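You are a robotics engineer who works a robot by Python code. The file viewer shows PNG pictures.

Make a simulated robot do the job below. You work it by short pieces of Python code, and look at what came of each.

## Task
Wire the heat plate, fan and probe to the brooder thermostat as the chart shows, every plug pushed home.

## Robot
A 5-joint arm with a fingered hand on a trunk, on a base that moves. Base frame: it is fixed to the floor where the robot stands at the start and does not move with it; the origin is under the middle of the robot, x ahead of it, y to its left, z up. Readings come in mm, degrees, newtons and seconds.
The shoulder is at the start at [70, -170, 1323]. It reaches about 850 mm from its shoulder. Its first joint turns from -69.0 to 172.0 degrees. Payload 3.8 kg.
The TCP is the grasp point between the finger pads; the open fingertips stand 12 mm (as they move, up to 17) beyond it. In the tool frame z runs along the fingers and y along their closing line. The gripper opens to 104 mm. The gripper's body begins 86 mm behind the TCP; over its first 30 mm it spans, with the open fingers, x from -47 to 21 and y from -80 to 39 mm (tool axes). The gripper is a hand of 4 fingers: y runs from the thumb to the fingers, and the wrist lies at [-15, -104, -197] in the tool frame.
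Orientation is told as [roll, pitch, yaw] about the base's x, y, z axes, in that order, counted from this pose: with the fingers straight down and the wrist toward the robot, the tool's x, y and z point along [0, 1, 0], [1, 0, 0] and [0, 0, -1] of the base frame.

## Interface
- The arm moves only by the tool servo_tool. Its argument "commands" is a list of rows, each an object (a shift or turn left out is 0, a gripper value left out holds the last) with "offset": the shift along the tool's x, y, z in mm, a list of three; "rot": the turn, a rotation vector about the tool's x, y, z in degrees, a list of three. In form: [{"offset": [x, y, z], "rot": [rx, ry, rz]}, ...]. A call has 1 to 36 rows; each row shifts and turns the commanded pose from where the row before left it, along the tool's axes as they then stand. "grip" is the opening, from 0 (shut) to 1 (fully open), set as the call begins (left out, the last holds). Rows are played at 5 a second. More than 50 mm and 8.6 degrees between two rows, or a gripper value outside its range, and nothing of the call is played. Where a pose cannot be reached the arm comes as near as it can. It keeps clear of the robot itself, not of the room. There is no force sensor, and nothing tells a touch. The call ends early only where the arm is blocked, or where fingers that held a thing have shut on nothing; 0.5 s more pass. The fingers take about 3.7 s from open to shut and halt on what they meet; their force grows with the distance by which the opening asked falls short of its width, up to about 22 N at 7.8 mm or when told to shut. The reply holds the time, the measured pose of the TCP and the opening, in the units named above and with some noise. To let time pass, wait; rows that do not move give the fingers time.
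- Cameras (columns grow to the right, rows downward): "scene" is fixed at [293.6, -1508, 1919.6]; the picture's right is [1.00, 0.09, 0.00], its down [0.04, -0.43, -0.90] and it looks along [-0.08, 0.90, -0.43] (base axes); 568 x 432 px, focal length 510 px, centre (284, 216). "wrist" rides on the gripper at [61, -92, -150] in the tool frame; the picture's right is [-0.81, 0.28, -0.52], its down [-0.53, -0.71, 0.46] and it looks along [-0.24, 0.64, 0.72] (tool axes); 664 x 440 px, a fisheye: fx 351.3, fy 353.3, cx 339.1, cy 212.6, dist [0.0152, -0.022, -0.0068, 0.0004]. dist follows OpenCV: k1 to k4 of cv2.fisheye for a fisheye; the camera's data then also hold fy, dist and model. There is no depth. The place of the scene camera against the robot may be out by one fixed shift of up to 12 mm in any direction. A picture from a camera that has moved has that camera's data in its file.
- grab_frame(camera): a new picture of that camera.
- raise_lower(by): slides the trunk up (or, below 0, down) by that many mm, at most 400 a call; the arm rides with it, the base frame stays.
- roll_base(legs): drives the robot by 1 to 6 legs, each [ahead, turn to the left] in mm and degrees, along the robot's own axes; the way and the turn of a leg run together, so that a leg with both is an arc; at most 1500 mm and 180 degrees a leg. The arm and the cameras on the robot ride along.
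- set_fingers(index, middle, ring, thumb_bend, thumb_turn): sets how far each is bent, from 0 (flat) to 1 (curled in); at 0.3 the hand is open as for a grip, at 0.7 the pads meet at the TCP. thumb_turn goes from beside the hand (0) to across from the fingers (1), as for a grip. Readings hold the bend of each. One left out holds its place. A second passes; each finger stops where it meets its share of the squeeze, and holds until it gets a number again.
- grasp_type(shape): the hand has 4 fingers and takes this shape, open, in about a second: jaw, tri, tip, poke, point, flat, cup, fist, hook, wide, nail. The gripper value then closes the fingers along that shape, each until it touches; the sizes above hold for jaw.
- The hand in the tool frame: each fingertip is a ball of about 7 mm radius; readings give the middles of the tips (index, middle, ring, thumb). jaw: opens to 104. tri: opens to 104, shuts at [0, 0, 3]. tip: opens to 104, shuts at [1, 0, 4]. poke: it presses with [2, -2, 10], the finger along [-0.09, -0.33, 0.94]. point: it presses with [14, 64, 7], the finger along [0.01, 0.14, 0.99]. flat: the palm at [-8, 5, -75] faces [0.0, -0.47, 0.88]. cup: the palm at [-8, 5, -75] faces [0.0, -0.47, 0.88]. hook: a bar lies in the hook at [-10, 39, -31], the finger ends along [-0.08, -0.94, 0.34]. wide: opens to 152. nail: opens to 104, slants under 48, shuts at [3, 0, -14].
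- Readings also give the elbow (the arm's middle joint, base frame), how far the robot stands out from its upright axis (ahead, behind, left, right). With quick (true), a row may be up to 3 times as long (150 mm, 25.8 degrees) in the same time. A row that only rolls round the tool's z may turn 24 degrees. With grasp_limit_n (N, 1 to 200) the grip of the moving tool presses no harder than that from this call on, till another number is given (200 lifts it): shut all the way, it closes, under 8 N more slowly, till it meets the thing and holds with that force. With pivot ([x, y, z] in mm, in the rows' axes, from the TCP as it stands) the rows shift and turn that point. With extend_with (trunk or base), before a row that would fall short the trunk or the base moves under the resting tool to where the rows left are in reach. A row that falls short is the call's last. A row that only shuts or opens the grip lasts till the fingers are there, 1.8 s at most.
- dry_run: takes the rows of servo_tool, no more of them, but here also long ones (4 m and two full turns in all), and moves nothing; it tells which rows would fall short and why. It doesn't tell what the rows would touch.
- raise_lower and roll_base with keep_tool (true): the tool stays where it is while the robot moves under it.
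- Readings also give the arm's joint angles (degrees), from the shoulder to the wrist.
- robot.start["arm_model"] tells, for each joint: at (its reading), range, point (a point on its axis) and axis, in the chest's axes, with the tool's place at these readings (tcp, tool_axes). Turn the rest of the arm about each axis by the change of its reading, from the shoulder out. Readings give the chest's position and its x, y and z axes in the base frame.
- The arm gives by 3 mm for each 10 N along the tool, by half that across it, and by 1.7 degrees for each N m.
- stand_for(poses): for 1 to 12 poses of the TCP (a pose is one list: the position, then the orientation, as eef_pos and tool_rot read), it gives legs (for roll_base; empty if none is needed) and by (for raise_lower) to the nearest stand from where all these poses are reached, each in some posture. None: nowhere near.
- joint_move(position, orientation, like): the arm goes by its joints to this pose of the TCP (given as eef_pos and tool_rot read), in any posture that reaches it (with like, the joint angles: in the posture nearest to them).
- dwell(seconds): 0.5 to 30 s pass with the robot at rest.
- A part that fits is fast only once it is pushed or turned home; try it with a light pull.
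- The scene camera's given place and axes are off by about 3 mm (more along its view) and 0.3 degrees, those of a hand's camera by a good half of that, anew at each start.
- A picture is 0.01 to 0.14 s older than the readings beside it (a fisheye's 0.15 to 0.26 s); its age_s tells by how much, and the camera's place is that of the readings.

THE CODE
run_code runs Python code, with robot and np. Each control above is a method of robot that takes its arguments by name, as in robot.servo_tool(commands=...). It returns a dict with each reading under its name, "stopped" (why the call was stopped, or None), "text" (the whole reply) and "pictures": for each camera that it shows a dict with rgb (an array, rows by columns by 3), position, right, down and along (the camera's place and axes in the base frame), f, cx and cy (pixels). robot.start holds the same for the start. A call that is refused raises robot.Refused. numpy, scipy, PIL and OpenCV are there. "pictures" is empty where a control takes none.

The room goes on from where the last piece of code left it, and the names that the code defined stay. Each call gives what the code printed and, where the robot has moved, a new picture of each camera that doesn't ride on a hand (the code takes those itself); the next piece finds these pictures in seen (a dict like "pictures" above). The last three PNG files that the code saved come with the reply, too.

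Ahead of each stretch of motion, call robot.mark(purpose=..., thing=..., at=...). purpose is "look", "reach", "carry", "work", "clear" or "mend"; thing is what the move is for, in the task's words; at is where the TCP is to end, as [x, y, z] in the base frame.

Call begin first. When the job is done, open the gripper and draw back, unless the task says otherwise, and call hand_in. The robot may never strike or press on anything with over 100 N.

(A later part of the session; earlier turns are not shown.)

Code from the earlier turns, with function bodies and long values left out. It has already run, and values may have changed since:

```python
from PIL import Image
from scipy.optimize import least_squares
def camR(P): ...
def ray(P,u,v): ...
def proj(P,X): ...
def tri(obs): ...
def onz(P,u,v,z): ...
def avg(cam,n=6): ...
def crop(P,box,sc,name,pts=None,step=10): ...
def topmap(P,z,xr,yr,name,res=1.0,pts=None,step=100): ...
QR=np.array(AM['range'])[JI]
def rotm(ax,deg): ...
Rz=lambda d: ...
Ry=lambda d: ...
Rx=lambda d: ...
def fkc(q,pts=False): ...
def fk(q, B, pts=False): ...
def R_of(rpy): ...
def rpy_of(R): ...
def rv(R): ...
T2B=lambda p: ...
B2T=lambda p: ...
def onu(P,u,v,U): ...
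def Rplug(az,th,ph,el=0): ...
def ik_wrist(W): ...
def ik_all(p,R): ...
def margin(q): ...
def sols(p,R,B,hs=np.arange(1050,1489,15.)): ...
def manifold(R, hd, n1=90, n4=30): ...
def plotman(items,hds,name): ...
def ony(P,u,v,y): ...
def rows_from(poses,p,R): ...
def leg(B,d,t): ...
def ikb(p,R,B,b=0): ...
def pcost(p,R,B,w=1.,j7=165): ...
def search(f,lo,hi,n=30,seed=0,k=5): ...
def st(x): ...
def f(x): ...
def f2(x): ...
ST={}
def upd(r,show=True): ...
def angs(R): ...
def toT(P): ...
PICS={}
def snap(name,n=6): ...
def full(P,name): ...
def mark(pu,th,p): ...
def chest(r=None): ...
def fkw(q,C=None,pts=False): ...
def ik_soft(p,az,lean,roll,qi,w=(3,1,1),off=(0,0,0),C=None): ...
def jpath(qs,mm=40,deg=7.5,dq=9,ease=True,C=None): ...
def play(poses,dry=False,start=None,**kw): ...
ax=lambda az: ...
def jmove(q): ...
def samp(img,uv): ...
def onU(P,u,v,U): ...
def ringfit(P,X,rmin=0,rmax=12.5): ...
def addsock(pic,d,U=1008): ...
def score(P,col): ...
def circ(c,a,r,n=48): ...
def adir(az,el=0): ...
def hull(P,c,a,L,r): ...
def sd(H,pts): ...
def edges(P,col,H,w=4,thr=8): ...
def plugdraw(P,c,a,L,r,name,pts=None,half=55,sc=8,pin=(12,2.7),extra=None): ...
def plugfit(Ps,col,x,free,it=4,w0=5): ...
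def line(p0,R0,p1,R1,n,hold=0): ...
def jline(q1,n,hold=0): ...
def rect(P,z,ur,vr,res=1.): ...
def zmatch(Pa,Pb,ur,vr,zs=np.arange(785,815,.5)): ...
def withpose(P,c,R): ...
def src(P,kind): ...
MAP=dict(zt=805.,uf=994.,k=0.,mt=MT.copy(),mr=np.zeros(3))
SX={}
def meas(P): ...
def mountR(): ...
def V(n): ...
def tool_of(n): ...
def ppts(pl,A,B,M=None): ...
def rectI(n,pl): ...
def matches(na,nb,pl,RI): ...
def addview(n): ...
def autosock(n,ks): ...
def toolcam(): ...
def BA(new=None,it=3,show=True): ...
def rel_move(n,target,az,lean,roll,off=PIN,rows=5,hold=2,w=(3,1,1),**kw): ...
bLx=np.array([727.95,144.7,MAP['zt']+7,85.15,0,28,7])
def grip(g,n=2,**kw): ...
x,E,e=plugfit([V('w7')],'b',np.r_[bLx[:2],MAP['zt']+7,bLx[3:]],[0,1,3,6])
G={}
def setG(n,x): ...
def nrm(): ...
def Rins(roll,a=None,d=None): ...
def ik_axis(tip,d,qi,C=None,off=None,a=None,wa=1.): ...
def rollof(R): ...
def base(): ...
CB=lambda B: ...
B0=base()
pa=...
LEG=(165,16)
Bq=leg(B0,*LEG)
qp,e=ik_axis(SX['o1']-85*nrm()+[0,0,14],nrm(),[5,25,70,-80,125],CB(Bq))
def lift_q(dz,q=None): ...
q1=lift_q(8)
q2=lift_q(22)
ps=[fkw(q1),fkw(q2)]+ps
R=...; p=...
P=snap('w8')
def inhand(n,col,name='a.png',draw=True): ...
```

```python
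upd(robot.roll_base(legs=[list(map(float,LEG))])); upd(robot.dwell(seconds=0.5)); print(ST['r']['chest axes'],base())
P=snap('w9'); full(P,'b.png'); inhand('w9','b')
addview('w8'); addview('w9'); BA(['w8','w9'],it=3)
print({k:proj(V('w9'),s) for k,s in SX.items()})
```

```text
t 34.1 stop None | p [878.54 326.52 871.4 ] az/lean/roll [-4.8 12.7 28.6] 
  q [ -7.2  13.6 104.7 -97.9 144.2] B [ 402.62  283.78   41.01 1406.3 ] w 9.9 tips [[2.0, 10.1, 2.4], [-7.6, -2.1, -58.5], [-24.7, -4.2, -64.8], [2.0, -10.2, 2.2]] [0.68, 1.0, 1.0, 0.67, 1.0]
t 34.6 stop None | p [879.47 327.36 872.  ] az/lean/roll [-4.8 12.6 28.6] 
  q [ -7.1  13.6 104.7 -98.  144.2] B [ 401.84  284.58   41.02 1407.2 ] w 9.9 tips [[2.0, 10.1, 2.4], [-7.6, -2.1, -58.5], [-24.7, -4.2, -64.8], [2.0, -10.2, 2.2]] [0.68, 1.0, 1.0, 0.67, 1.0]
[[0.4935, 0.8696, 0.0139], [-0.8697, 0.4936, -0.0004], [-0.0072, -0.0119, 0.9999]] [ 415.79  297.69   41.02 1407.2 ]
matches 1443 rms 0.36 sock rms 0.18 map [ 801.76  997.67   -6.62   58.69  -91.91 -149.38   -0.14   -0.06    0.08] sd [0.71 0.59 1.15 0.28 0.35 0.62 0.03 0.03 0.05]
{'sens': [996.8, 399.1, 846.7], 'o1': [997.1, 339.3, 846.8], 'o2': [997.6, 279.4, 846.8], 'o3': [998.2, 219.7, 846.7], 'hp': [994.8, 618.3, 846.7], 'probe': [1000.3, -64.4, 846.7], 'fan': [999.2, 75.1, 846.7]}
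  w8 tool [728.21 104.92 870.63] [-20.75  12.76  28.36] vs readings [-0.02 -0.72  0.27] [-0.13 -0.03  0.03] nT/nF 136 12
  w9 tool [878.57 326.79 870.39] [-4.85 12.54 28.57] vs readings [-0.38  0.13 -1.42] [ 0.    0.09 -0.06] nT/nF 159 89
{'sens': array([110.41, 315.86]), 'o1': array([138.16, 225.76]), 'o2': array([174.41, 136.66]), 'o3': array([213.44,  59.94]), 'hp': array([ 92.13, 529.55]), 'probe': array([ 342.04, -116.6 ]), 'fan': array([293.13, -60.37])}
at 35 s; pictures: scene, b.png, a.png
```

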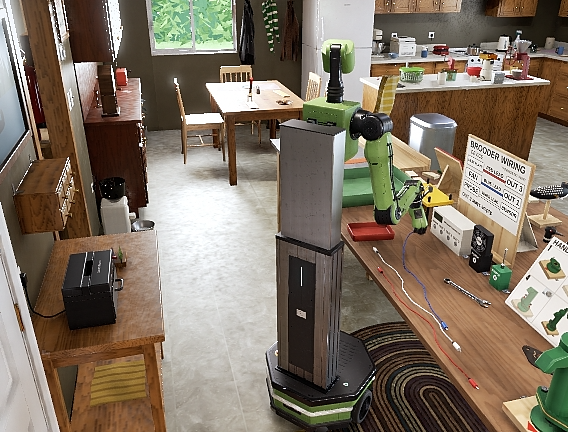

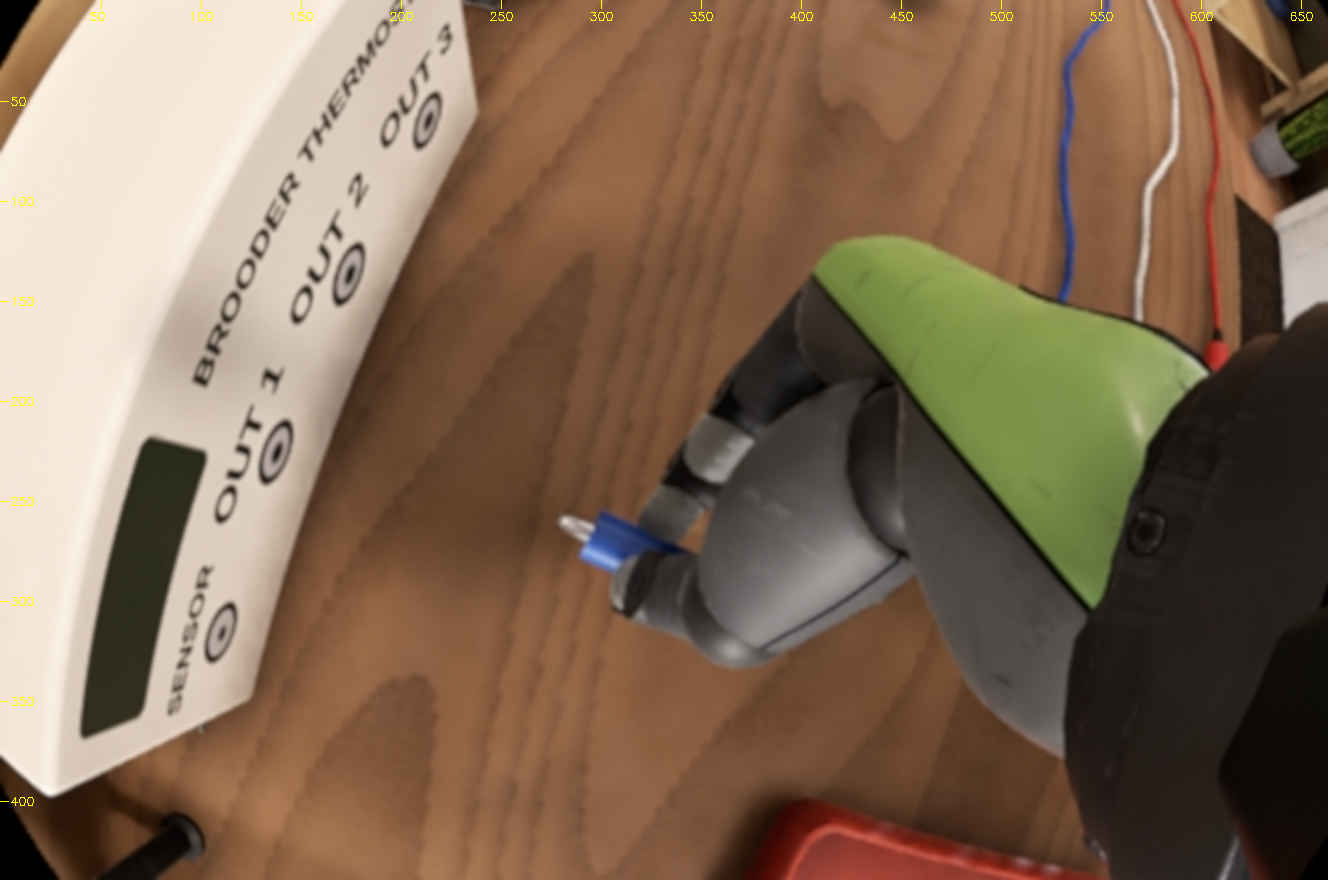

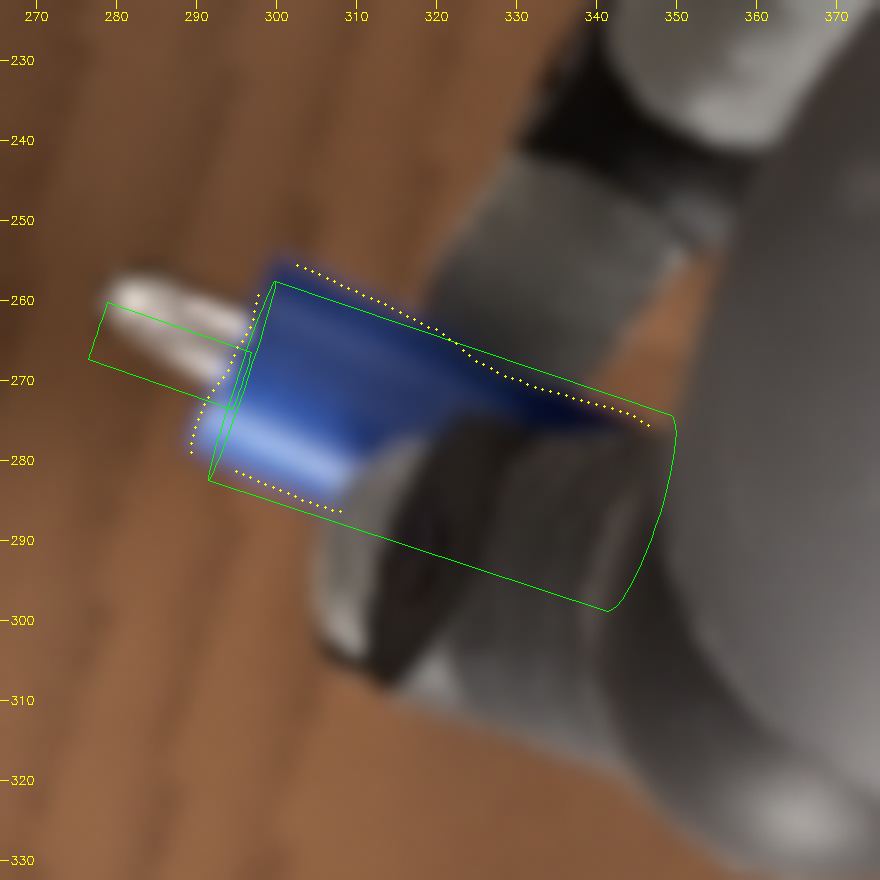

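```python
autosock('w9',['sens','o1','o2','o3']); autosock('w8',['probe']); print(); BA(['w8','w9'],it=2)
def handfit(n,col,c0,a0,sig=(5,1,.3,10,.5),name='a.png',rad=6.92):
    # free: axial shift, y shift, z shift (about pinch), yaw, pitch
    Pt=withpose(PICS[n],MAP['mt'],mountR()); y0=np.array([0,1.,0]); y0-=a0*(a0@y0); y0/=np.linalg.norm(y0); z0=np.cross(a0,y0); s0=(np.array([1.5,0,2.3])-c0)@a0; pv=c0+a0*s0
    def m(x):
        a=rotm(z0,x[3])@rotm(y0,x[4])@a0; return pv+y0*x[1]+z0*x[2]+a*(x[0]-s0),a
    x=np.zeros(6)
    for k in range(5):
        c,a=m(x); E=edges(Pt,col,hull(Pt,c,a,28,rad),w=5 if k<2 else 2.5,thr=6)
        f0,f1=proj(Pt,c+14*a),proj(Pt,c-14*a); L=np.linalg.norm(f1-f0); e1=(f1-f0)/L; e2=np.array([-e1[1],e1[0]]); s=(E-f0)@e1/L*28; t=(E-f0)@e2/L*28; sp=14-s0+x[0]
        keep=((s<2)&(np.abs(t)>3.6))|((t<-4)&(s>1.5)&((s<sp-7)|((s>sp+5.5)&(s<26))))|((t>4)&(s>1.5)&(s<sp-10.5)); E=E[keep]
        r=least_squares(lambda x:np.r_[sd(hull(Pt,*m(x),28,rad+x[5]),E)/.6,x/np.r_[sig,.15]],x,loss='soft_l1'); x=r.x
    c,a=m(x); print(n,'shift/yaw/pitch',x,'res %.2f'%np.std(r.fun[:-6]*.6),'tip',c+a*(14+G.get('pin',10)),'yaw %.1f lean %.1f'%(np.degrees(np.arcsin(a[1])),np.degrees(np.arctan2(a[2],a[0]))))
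    if name: plugdraw(Pt,c,a,28,rad,name,E,pin=(G.get('pin',10),2))
    return c,a
def tablegrasp(n,col,x0,name=None):
    # plug still on the table, fingers closed: level axis 7 mm over the table
    x=plugfit([V(n)],col,np.r_[x0[:2],MAP['zt']+7,x0[3],0,28,7],[0,1,3,6])[0]; p,R=tool_of(n)
    G['c0'],G['a0']=handfit(n,col,R.T@(x[:3]-p),R.T@adir(x[3]),sig=(5,3,.01,10,.01),name=name)
def useG(c,a): G['c'],G['a']=c,a; G['tip']=c+a*(14+G.get('pin',10))
tablegrasp('w7','b',[727.2,144.8,0,91])
handfit('w8','b',G['c0'],G['a0'],name=None); handfit('w9','b',G['c0'],G['a0'],sig=(5,1,.3,10,10),name=None)
useG(*handfit('w9','b',G['c0'],G['a0']))
p,R=tool_of('w9'); print('tip',p+R@G['tip'],R@G['a'])
crop(PICS['w9'],(110,195,170,255),14,'b.png',pts=proj(V('w9'),SX['o1']))
```

```text
sens [-0.21  0.12]; o1 [-0.32 -0.08]; o2 [-0.2   0.11]; o3 [ 0.03 -0.04]; probe [ 0.15 -0.18]; 
matches 1444 rms 0.36 sock rms 0.20 map [ 801.76  997.67   -6.63   58.7   -91.92 -149.38   -0.14   -0.06    0.08] sd [0.71 0.59 1.14 0.28 0.35 0.62 0.03 0.03 0.05]
{'sens': [997.0, 399.3, 846.5], 'o1': [997.3, 339.3, 846.7], 'o2': [997.8, 279.5, 846.7], 'o3': [998.1, 219.7, 846.7], 'hp': [994.8, 618.3, 846.7], 'probe': [1000.2, -64.5, 846.7], 'fan': [999.2, 75.1, 846.7]}
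  w8 tool [728.22 104.92 870.63] [-20.75  12.76  28.35] vs readings [-0.02 -0.72  0.27] [-0.13 -0.03  0.03] nT/nF 136 12
  w9 tool [878.57 326.79 870.39] [-4.85 12.53 28.57] vs readings [-0.38  0.13 -1.42] [ 0.    0.09 -0.06] nT/nF 160 89
w7 shift/yaw/pitch [ 0.17  0.02 -0.   -0.07 -0.    0.04] res 0.12 tip [26.36 -2.9  11.71] yaw -5.2 lean 14.6
w8 shift/yaw/pitch [ 1.09 -0.25  0.01  6.99  0.    0.04] res 0.15 tip [27.49  0.12 12.  ] yaw 1.7 lean 14.6
w9 shift/yaw/pitch [ 1.05 -0.32 -0.    5.16  3.18  0.12] res 0.15 tip [27.81 -0.82 10.5 ] yaw -0.1 lean 11.4
w9 shift/yaw/pitch [ 1.16 -0.36 -0.    7.1   0.01  0.15] res 0.15 tip [27.55  0.07 12.01] yaw 1.9 lean 14.5
tip [908.19 326.97 865.31] [ 0.99 -0.1  -0.05]
at 35 s; pictures: a.png, b.png
```

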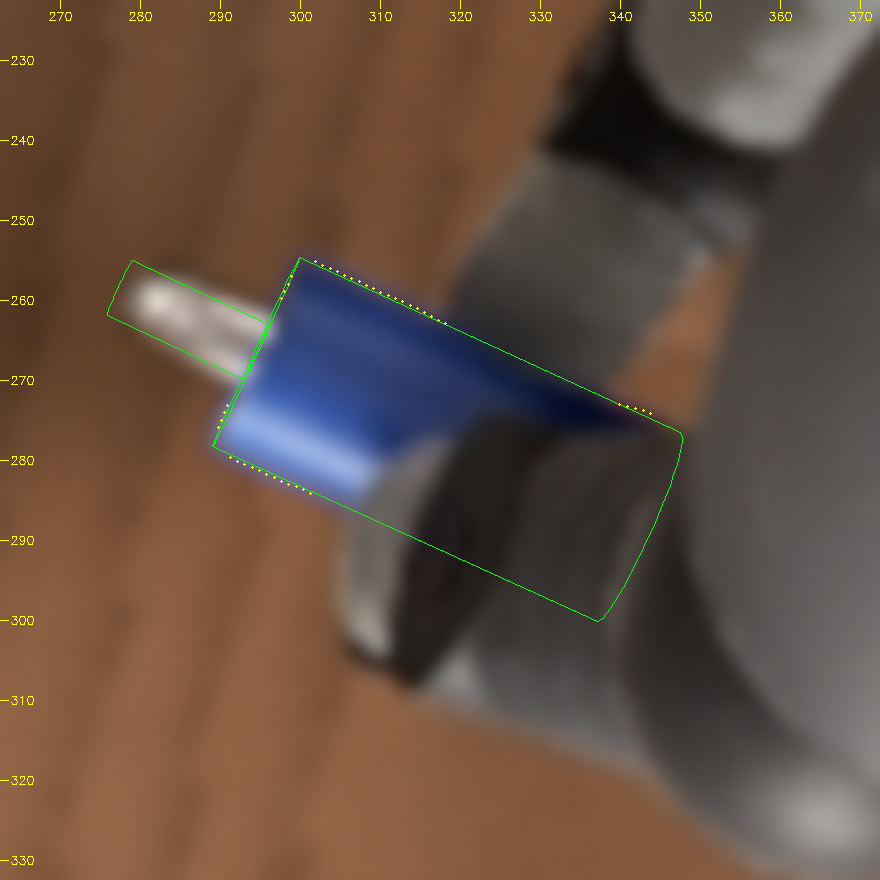

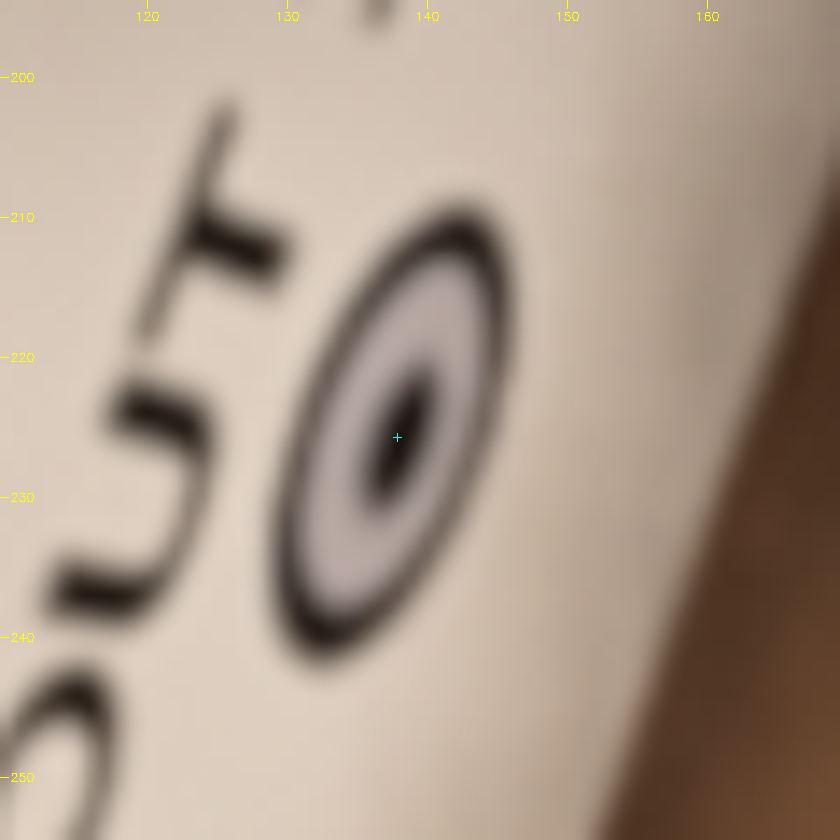

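```python
def axis_path(n,tips,d=None,ds=None):
    # poses (arm-model space) that put the plug tip at the given map points, plug axis along d
    p,R=tool_of(n); pf,Rf=fkw(PICS[n]['st']['q'],chest(PICS[n]['st']['r'])); C=chest(PICS[n]['st']['r'])
    sh=(pf+Rf@G['tip'])-(p+R@G['tip']); q=PICS[n]['st']['q']; out=[]
    for i,t in enumerate(tips):
        dd=ds[i] if ds is not None else (nrm() if d is None else d)
        q,e=ik_axis(t+sh,Rf@R.T@dd,q,C); assert e<.2,e; out.append(fkw(q,C))
    print('q end',q,'roll %.1f'%rollof(out[-1][1])); return out,(pf,Rf)
def approach(n,k,gap,rows=7,hold=2):
    p,R=tool_of(n); t0=p+R@G['tip']; d0=R@G['a']; t1=SX[k]-gap*nrm(); s=np.linspace(0,1,rows+1)[1:]; s=.5*s+.5*(.5-.5*np.cos(np.pi*s))
    ds=[(d0+(nrm()-d0)*x)/np.linalg.norm(d0+(nrm()-d0)*x) for x in s]
    ps,s0=axis_path(n,[t0+(t1-t0)*x for x in s],ds=ds); return play(ps+[ps[-1]]*hold,start=s0)
def status(n,k,col,name='a.png',fit=True,sig=(5,1,.3,10,.5)):
    if fit: useG(*handfit(n,col,G['c0'],G['a0'],name=None,sig=sig))
    p,R=tool_of(n); t=p+R@G['tip']; a=R@G['a']; print('tip - socket',t-SX[k],'axis az/el %.1f %.1f'%(np.degrees(np.arctan2(a[1],a[0])),np.degrees(np.arcsin(a[2]))))
    plugdraw(V(n),p+R@G['c'],a,28,7,name,pin=(G.get('pin',10),2),extra=[proj(V(n),circ(SX[k],nrm(),r)) for r in (3,10)])
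approach('w9','o1',7)
P=snap('w10'); addview('w10'); BA(['w10'],it=3); status('w10','o1','b'); full(P,'b.png')
```

```text
q end [  3.65  16.49  86.91 -88.42 135.89] roll 26.7
t 37.1 stop None | p [960.98 337.25 851.5 ] az/lean/roll [ 2.4 15.6 26.7] 
  q [  3.7  16.4  87.  -88.6 136. ] B [ 402.19  284.67   41.02 1407.2 ] w 9.6 tips [[0.9, 11.9, 3.7], [-7.6, -2.1, -58.5], [-24.7, -4.2, -64.8], [2.0, -10.2, 2.2]] [0.68, 1.0, 1.0, 0.67, 1.0]
  err [ 0.1   1.57 -0.52] [ 0.04 -0.01 -0.16]
matches 1537 rms 0.34 sock rms 0.21 map [ 801.69  997.75   -6.91   58.72  -91.99 -149.37   -0.12   -0.05    0.07] sd [0.67 0.45 1.03 0.27 0.35 0.61 0.03 0.03 0.04]
{'sens': [997.1, 399.5, 846.5], 'o1': [997.4, 339.5, 846.6], 'o2': [997.8, 279.7, 846.7], 'o3': [998.3, 219.8, 846.7], 'hp': [994.8, 618.6, 846.6], 'probe': [1000.4, -64.5, 846.6], 'fan': [999.4, 75.2, 846.7]}
  w10 tool [960.87 336.37 851.99] [ 2.39 15.51 26.65] vs readings [-0.06 -0.44  0.11] [-0.07  0.04 -0.03] nT/nF 93 0
w10 shift/yaw/pitch [ 0.6  -0.24 -0.01  3.18  0.01  0.17] res 0.09 tip [27.02 -1.69 11.87] yaw -2.1 lean 14.5
tip - socket [-7.48  1.45  2.38] axis az/el 3.8 1.8
at 37 s; pictures: scene, a.png, b.png
```

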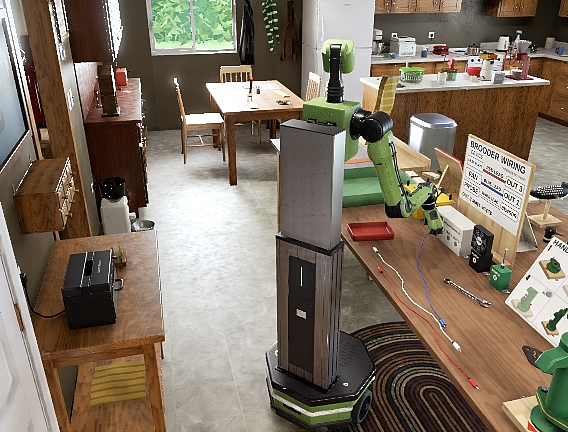

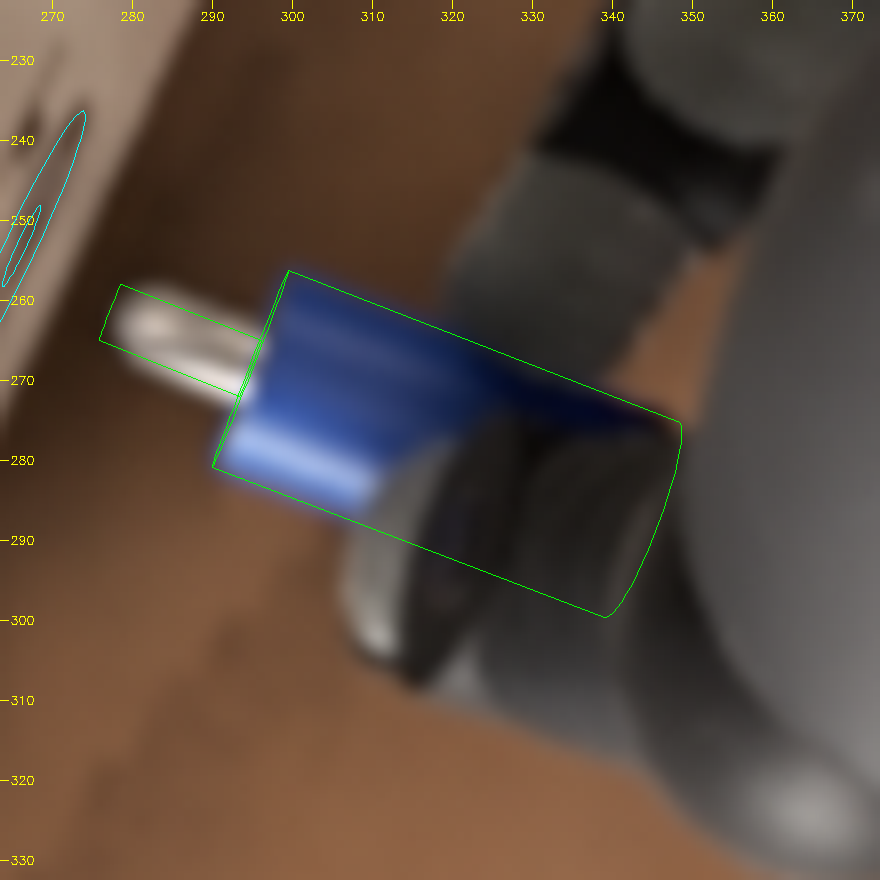

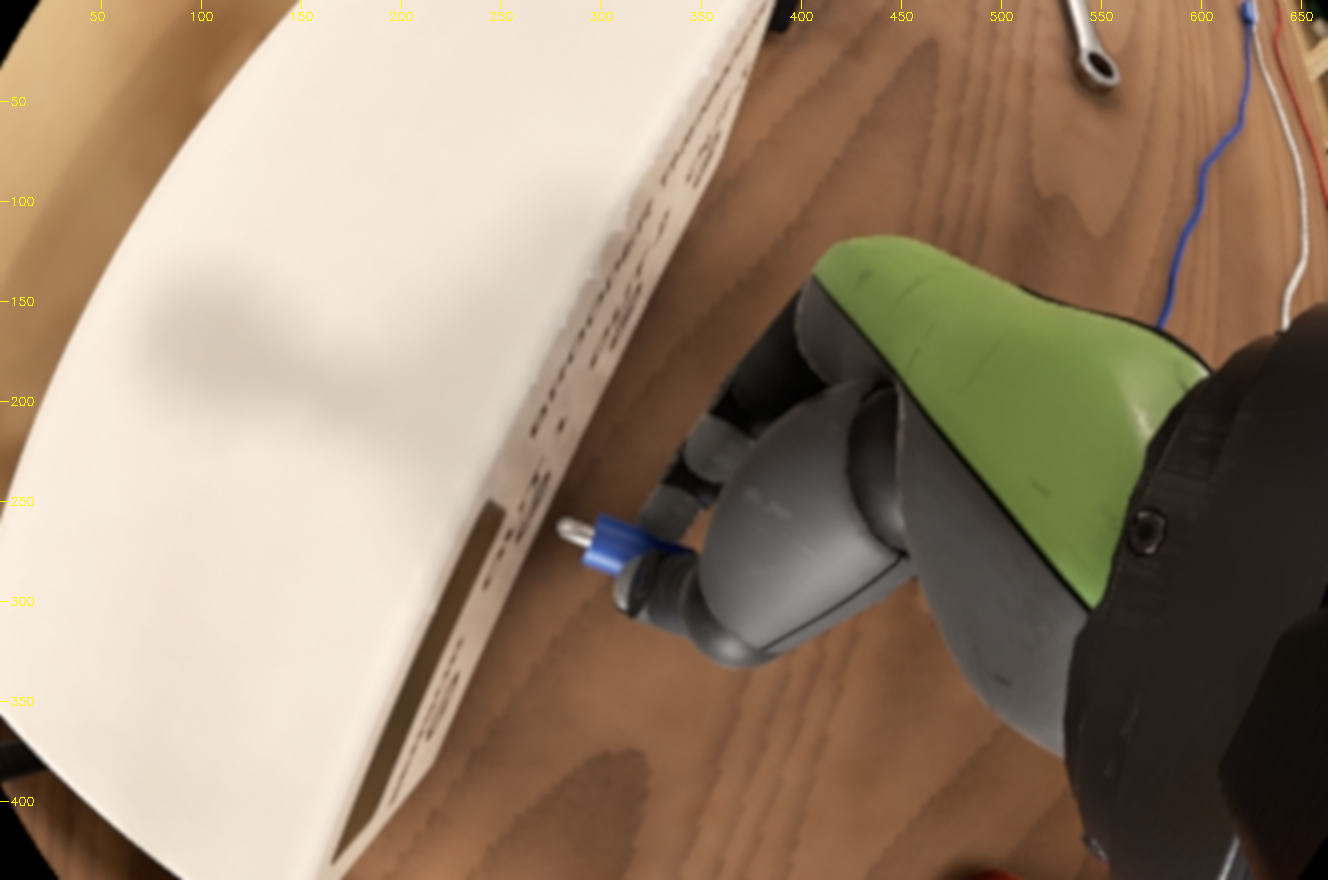

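```python
mark('work','blue lead plug into OUT 1',SX['o1']-nrm()*18+[0,0,4])
approach('w10','o1',2,rows=3,hold=2)
def look(n,k,col,**kw):
    P=snap(n); addview(n); BA([n],it=3,show=False); p,R=tool_of(n); m=meas(P); print(n,'tool',p,angs(R),'vs readings',p-m[0],rv(R@m[1].T)); status(n,k,col,**kw); return P
def status(n,k,col,name='a.png',fit=True,sig=(5,1,.3,10,.5)):
    if fit: useG(*handfit(n,col,G['c0'],G['a0'],name=None,sig=sig))
    p,R=tool_of(n); t=p+R@G['tip']; a=R@G['a']; print('tip - socket',t-SX[k],'axis az/el %.1f %.1f'%(np.degrees(np.arctan2(a[1],a[0])),np.degrees(np.arcsin(a[2]))))
    P=dict(V(n)); P['rgb']=(255*(P['rgb']/255.)**.7).astype(np.uint8)
    plugdraw(P,p+R@G['c'],a,28,7,name,pin=(G.get('pin',10),2),extra=[proj(V(n),circ(SX[k],nrm(),r)) for r in (3,10)],half=75,sc=7)
P=look('w11','o1','b')
```

```text
q end [  6.33  16.13  83.84 -90.79 138.03] roll 25.8
t 39.0 stop None | p [966.63 338.23 849.5 ] az/lean/roll [-1.7 13.5 25.8] 
  q [  6.2  16.1  83.9 -90.6 137.9] B [ 402.19  284.67   41.02 1407.2 ] w 9.6 tips [[0.9, 11.9, 3.7], [-7.6, -2.1, -58.5], [-24.7, -4.2, -64.8], [2.0, -10.2, 2.2]] [0.68, 1.0, 1.0, 0.67, 1.0]
  err [ 0.59  1.31 -1.43] [-0.02  0.03  0.21]
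w11 tool [965.36 337.84 849.9 ] [-1.72 13.54 25.91] vs readings [-0.91  0.05 -0.22] [ 0.03  0.02 -0.03]
w11 shift/yaw/pitch [ 1.09 -0.3  -0.    6.2   0.02  0.17] res 0.12 tip [27.5  -0.31 11.99] yaw 1.0 lean 14.5
tip - socket [-2.75 -0.05 -1.03] axis az/el -2.1 -1.3
at 39 s; pictures: scene, a.png
```

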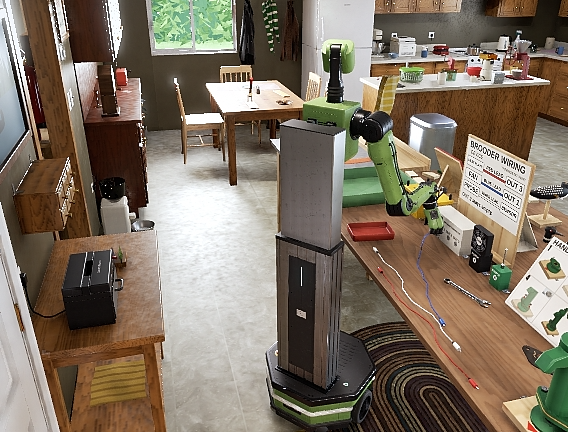

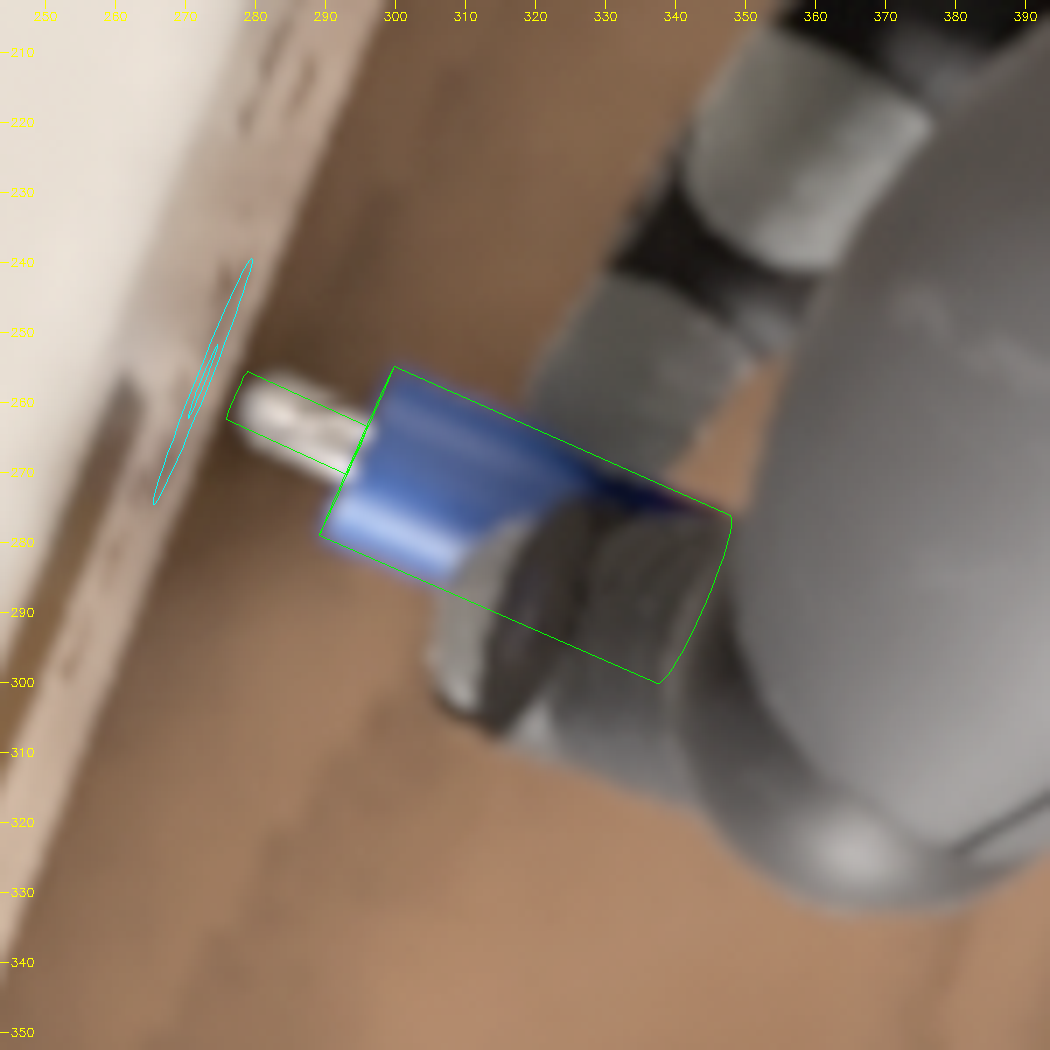

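```python
def push(n,dists,corr=(0,0,0),hold=2,**kw):
    p,R=tool_of(n); t0=p+R@G['tip']; d0=R@G['a']
    ps,s0=axis_path(n,[t0+np.array(corr)+x*nrm() for x in dists],d=d0); return play(ps+[ps[-1]]*hold,start=s0,**kw)
push('w11',[1.5,3.2,5,6.8],corr=(0,0,.7))
P=look('w12','o1','b')
```

```text
q end [  7.31  16.36  82.49 -90.43 137.5 ] roll 25.6
t 40.3 stop None | p [971.52 337.67 850.4 ] az/lean/roll [-1.8 13.5 25.5] 
  q [  7.3  16.3  82.5 -90.6 137.5] B [ 401.71  284.52   41.02 1407.2 ] w 9.7 tips [[0.9, 11.9, 3.7], [-7.6, -2.1, -58.5], [-24.7, -4.2, -64.8], [0.4, -9.7, 2.5]] [0.68, 1.0, 1.0, 0.67, 1.0]
  err [-0.75  0.55 -0.66] [-0.09  0.07 -0.1 ]
w12 tool [971.02 337.72 850.14] [-1.8  13.39 25.55] vs readings [-0.51  0.08 -0.33] [-0.02  0.05  0.01]
w12 shift/yaw/pitch [ 0.42 -0.23 -0.01  5.74  0.03  0.17] res 0.15 tip [26.86 -0.47 11.82] yaw 0.5 lean 14.5
tip - socket [ 2.11 -0.01 -0.78] axis az/el -1.8 -1.2
at 40 s; pictures: scene, a.png
```

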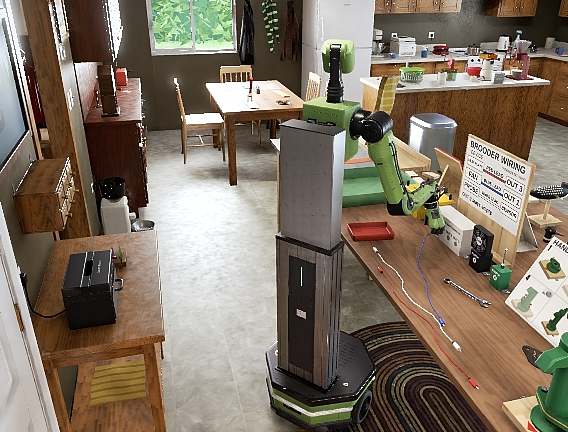

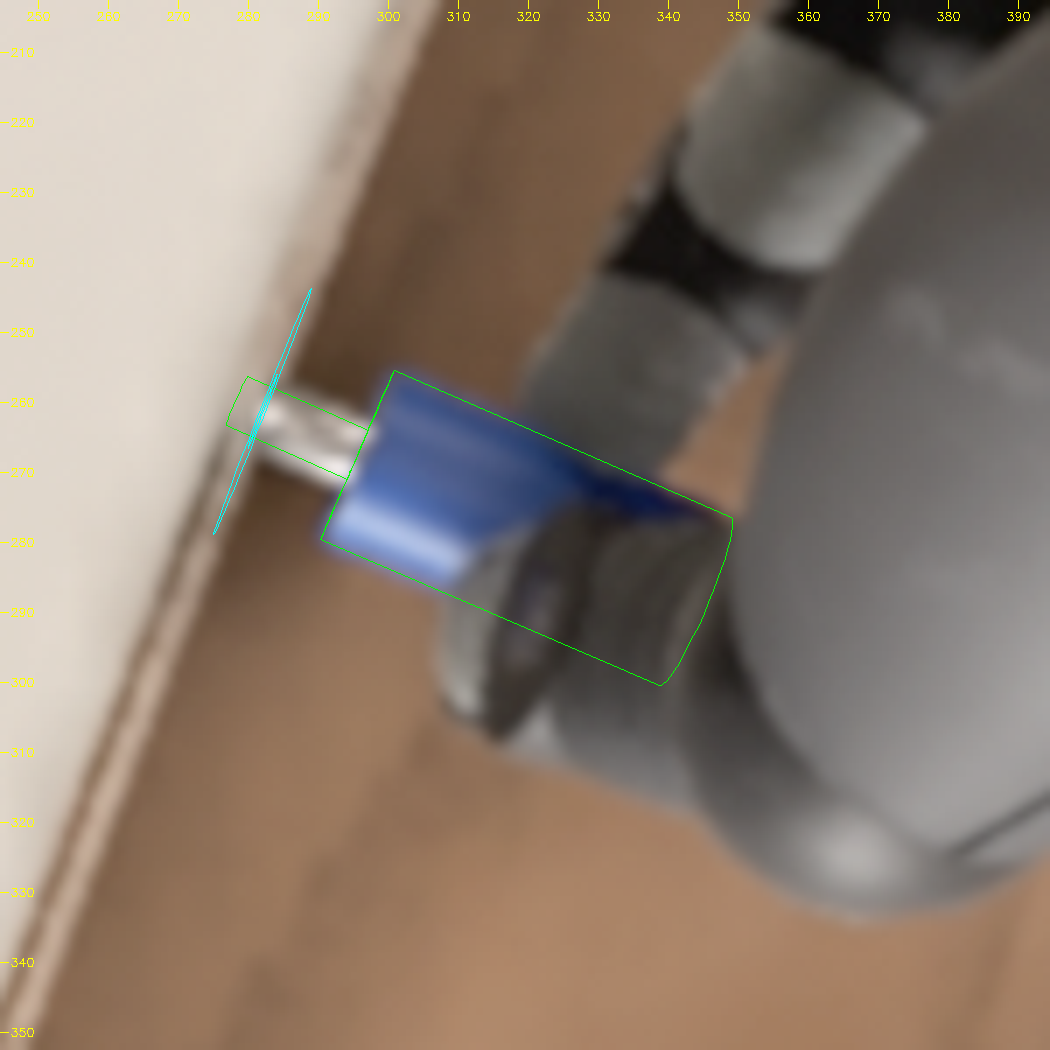

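```python
push('w12',[1.3,2.6,4],corr=(0,0,.3))
P=look('w13','o1','b')
```

```text
q end [  7.95  16.45  81.63 -90.45 137.26] roll 25.4
t 41.5 stop None | p [974.08 337.41 851.  ] az/lean/roll [-1.9 13.3 25.3] 
  q [  7.7  16.5  82.1 -90.7 137.3] B [ 401.27  284.46   41.02 1407.1 ] w 9.7 tips [[0.9, 11.9, 3.7], [-7.6, -2.1, -58.5], [-24.7, -4.2, -64.8], [-0.2, -9.8, 1.8]] [0.68, 1.0, 1.0, 0.67, 1.0]
  err [-1.03  0.35 -0.33] [-0.08  0.11 -0.07]
w13 tool [973.22 336.78 850.85] [-1.84 13.34 25.33] vs readings [-0.11  0.51 -0.48] [ 0.01  0.02 -0.03]
w13 shift/yaw/pitch [-0.42 -0.2  -0.01  3.41  0.01  0.15] res 0.13 tip [26.04 -1.51 11.61] yaw -1.8 lean 14.5
tip - socket [3.49 0.08 0.32] axis az/el 0.3 -0.3
at 42 s; pictures: scene, a.png
```

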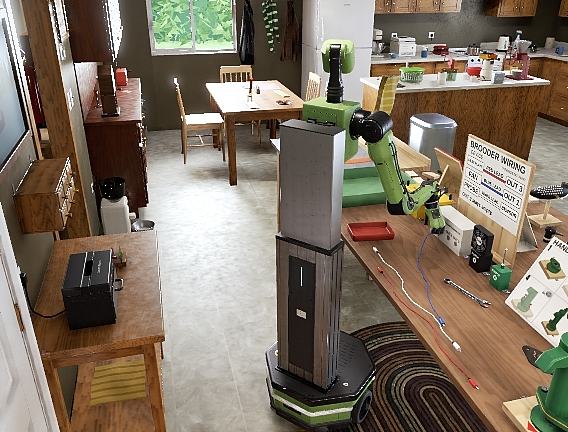

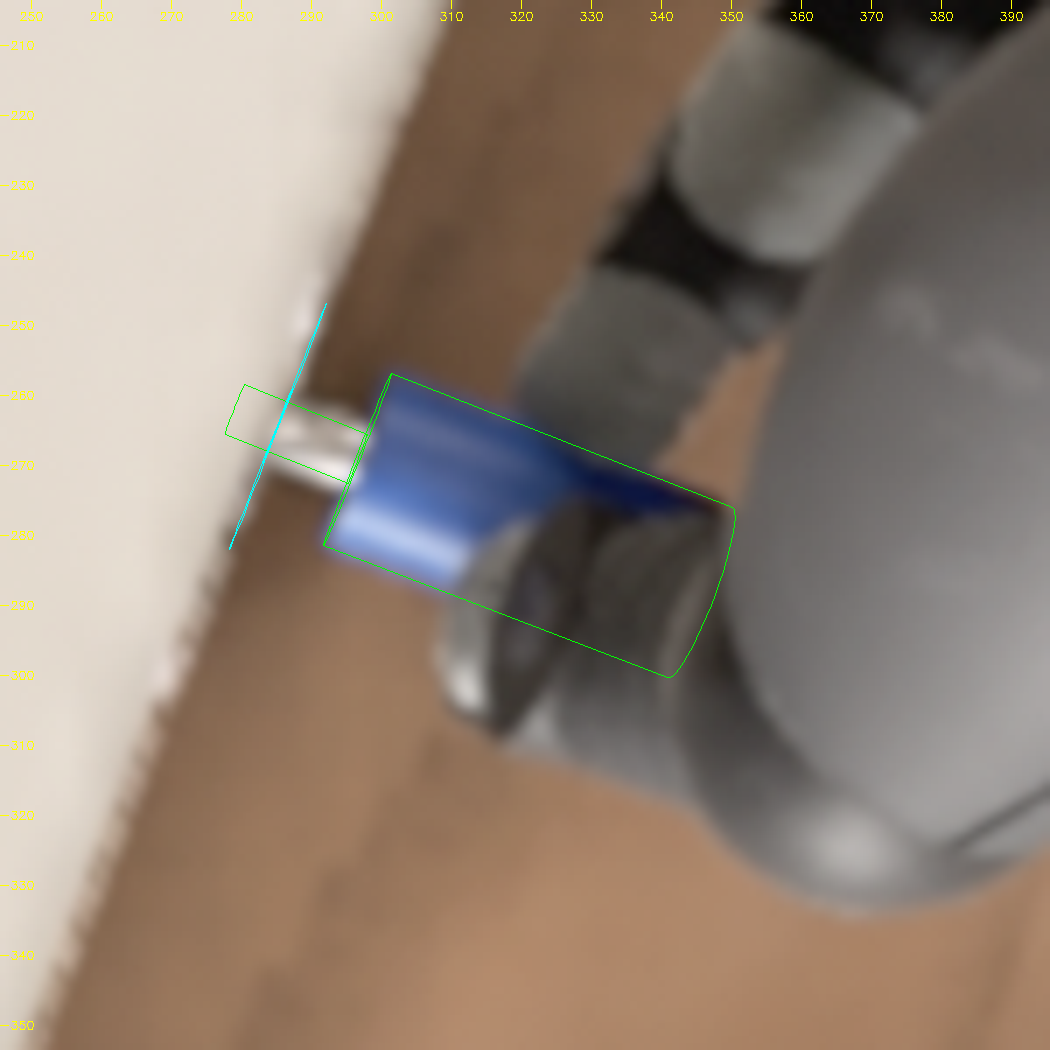

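```python
push('w13',[1.5,3,4.5,6,7])
P=look('w14','o1','b')
```

```text
q end [  8.84  16.74  80.46 -90.29 136.9 ] roll 25.1
t 43.0 stop None | p [976.78 338.15 850.6 ] az/lean/roll [-1.9 13.2 25. ] 
  q [  8.6  16.6  80.6 -90.3 137. ] B [ 400.57  285.77   41.02 1406.3 ] w 9.7 tips [[-0.4, 11.1, 2.7], [-7.6, -2.1, -58.5], [-24.7, -4.2, -64.8], [-0.9, -8.5, 2.1]] [0.68, 1.0, 1.0, 0.67, 1.0]
  err [-4.    1.94 -1.62] [-0.08  0.25 -0.05]
w14 tool [977.03 336.34 850.05] [-1.93 13.25 25.03] vs readings [-0.69 -1.21 -0.47] [-0.06  0.05 -0.07]
w14 shift/yaw/pitch [-2.47 -0.25 -0.01  1.1  -0.    0.12] res 0.22 tip [24.   -2.46 11.09] yaw -4.1 lean 14.6
tip - socket [ 5.07  0.34 -0.01] axis az/el 2.4 0.6
at 43 s; pictures: scene, a.png
```

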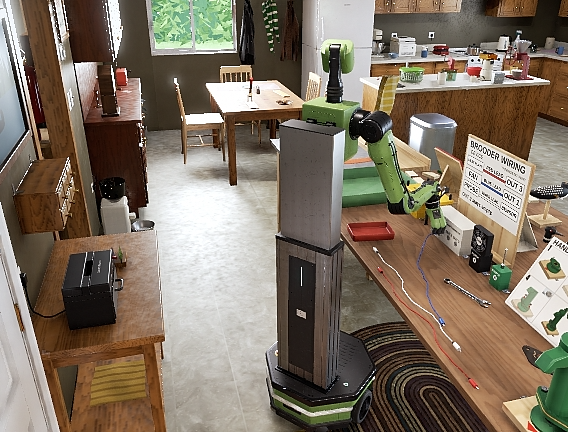

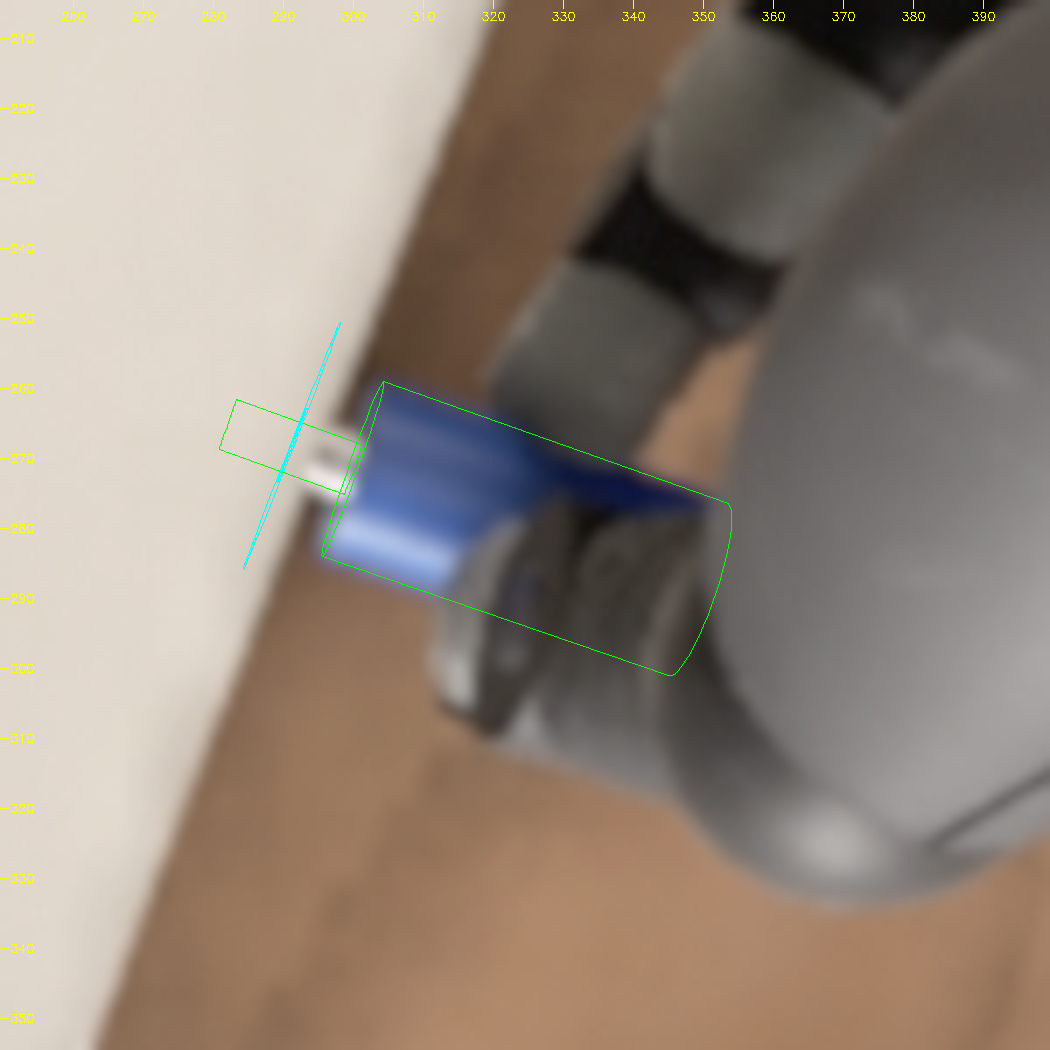

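```python
push('w14',[1.5,3,4.5,6],corr=(0,.8,.2))
P=look('w15','o1','b')
```

```text
q end [  9.64  16.74  79.17 -89.92 136.66] roll 25.0
t 44.3 stop None | p [983.31 337.12 851.8 ] az/lean/roll [-1.9 13.2 24.9] 
  q [  9.5  16.7  79.4 -90.1 136.7] B [ 399.33  285.57   41.02 1407.1 ] w 9.7 tips [[1.3, 9.6, 3.1], [-7.6, -2.1, -58.5], [-24.7, -4.2, -64.8], [-1.0, -9.9, 2.0]] [0.68, 1.0, 1.0, 0.67, 1.0]
  err [-1.06 -1.34  0.86] [-0.11  0.17 -0.01]
w15 tool [981.95 337.45 851.28] [-1.89 13.28 24.97] vs readings [-0.61 -0.14 -0.42] [-0.    0.02 -0.01]
w15 shift/yaw/pitch [ 0.05 -0.24  0.01  4.48  0.01 -0.01] res 0.32 tip [26.49 -1.06 11.75] yaw -0.8 lean 14.5
tip - socket [12.43  0.12  0.61] axis az/el -0.7 -0.8
at 44 s; pictures: scene, a.png
```

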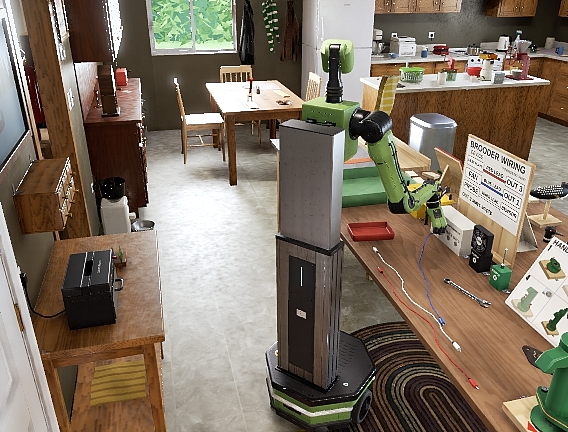

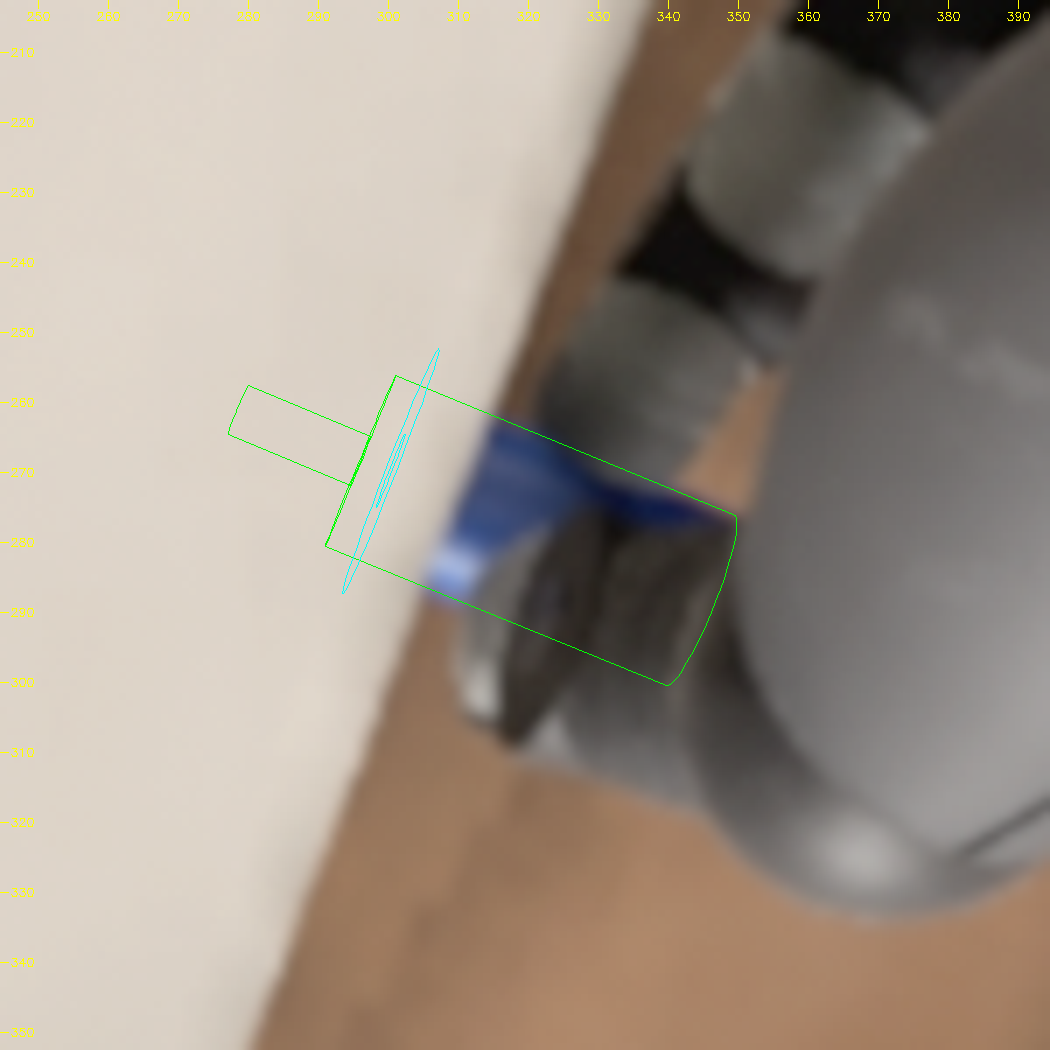

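```python
push('w15',[1.5,3])
P=look('w16','o1','b',fit=False)
def strip(ns,name,box=(285,245,365,320),sc=6):
    ims=[]
    for n in ns:
        P=dict(PICS[n]); P['rgb']=(255*(P['rgb']/255.)**.6).astype(np.uint8); crop(P,box,sc,name); ims.append(np.array(Image.open(name)))
    Image.fromarray(np.hstack(ims)).save(name)
strip(['w14','w15','w16'],'b.png')
```

```text
q end [ 10.    16.8   78.67 -89.9  136.52] roll 24.9
t 45.3 stop None | p [985.44 338.07 851.1 ] az/lean/roll [-2.1 13.3 24.8] 
  q [ 10.1  16.8  78.6 -90.2 136.6] B [ 398.91  285.29   41.02 1407.1 ] w 9.6 tips [[0.6, 10.6, 3.4], [-7.6, -2.1, -58.5], [-24.7, -4.2, -64.8], [-3.8, -9.1, 0.8]] [0.68, 1.0, 1.0, 0.67, 1.0]
  err [ 0.21 -0.26 -1.05] [-0.11  0.04 -0.25]
w16 tool [984.93 337.32 852.16] [-2.06 13.13 24.81] vs readings [-0.3  -0.16  0.06] [-0.02  0.08  0.07]
tip - socket [15.35 -0.08  1.41] axis az/el -0.8 -1.0
at 45 s; pictures: scene, a.png, b.png
```

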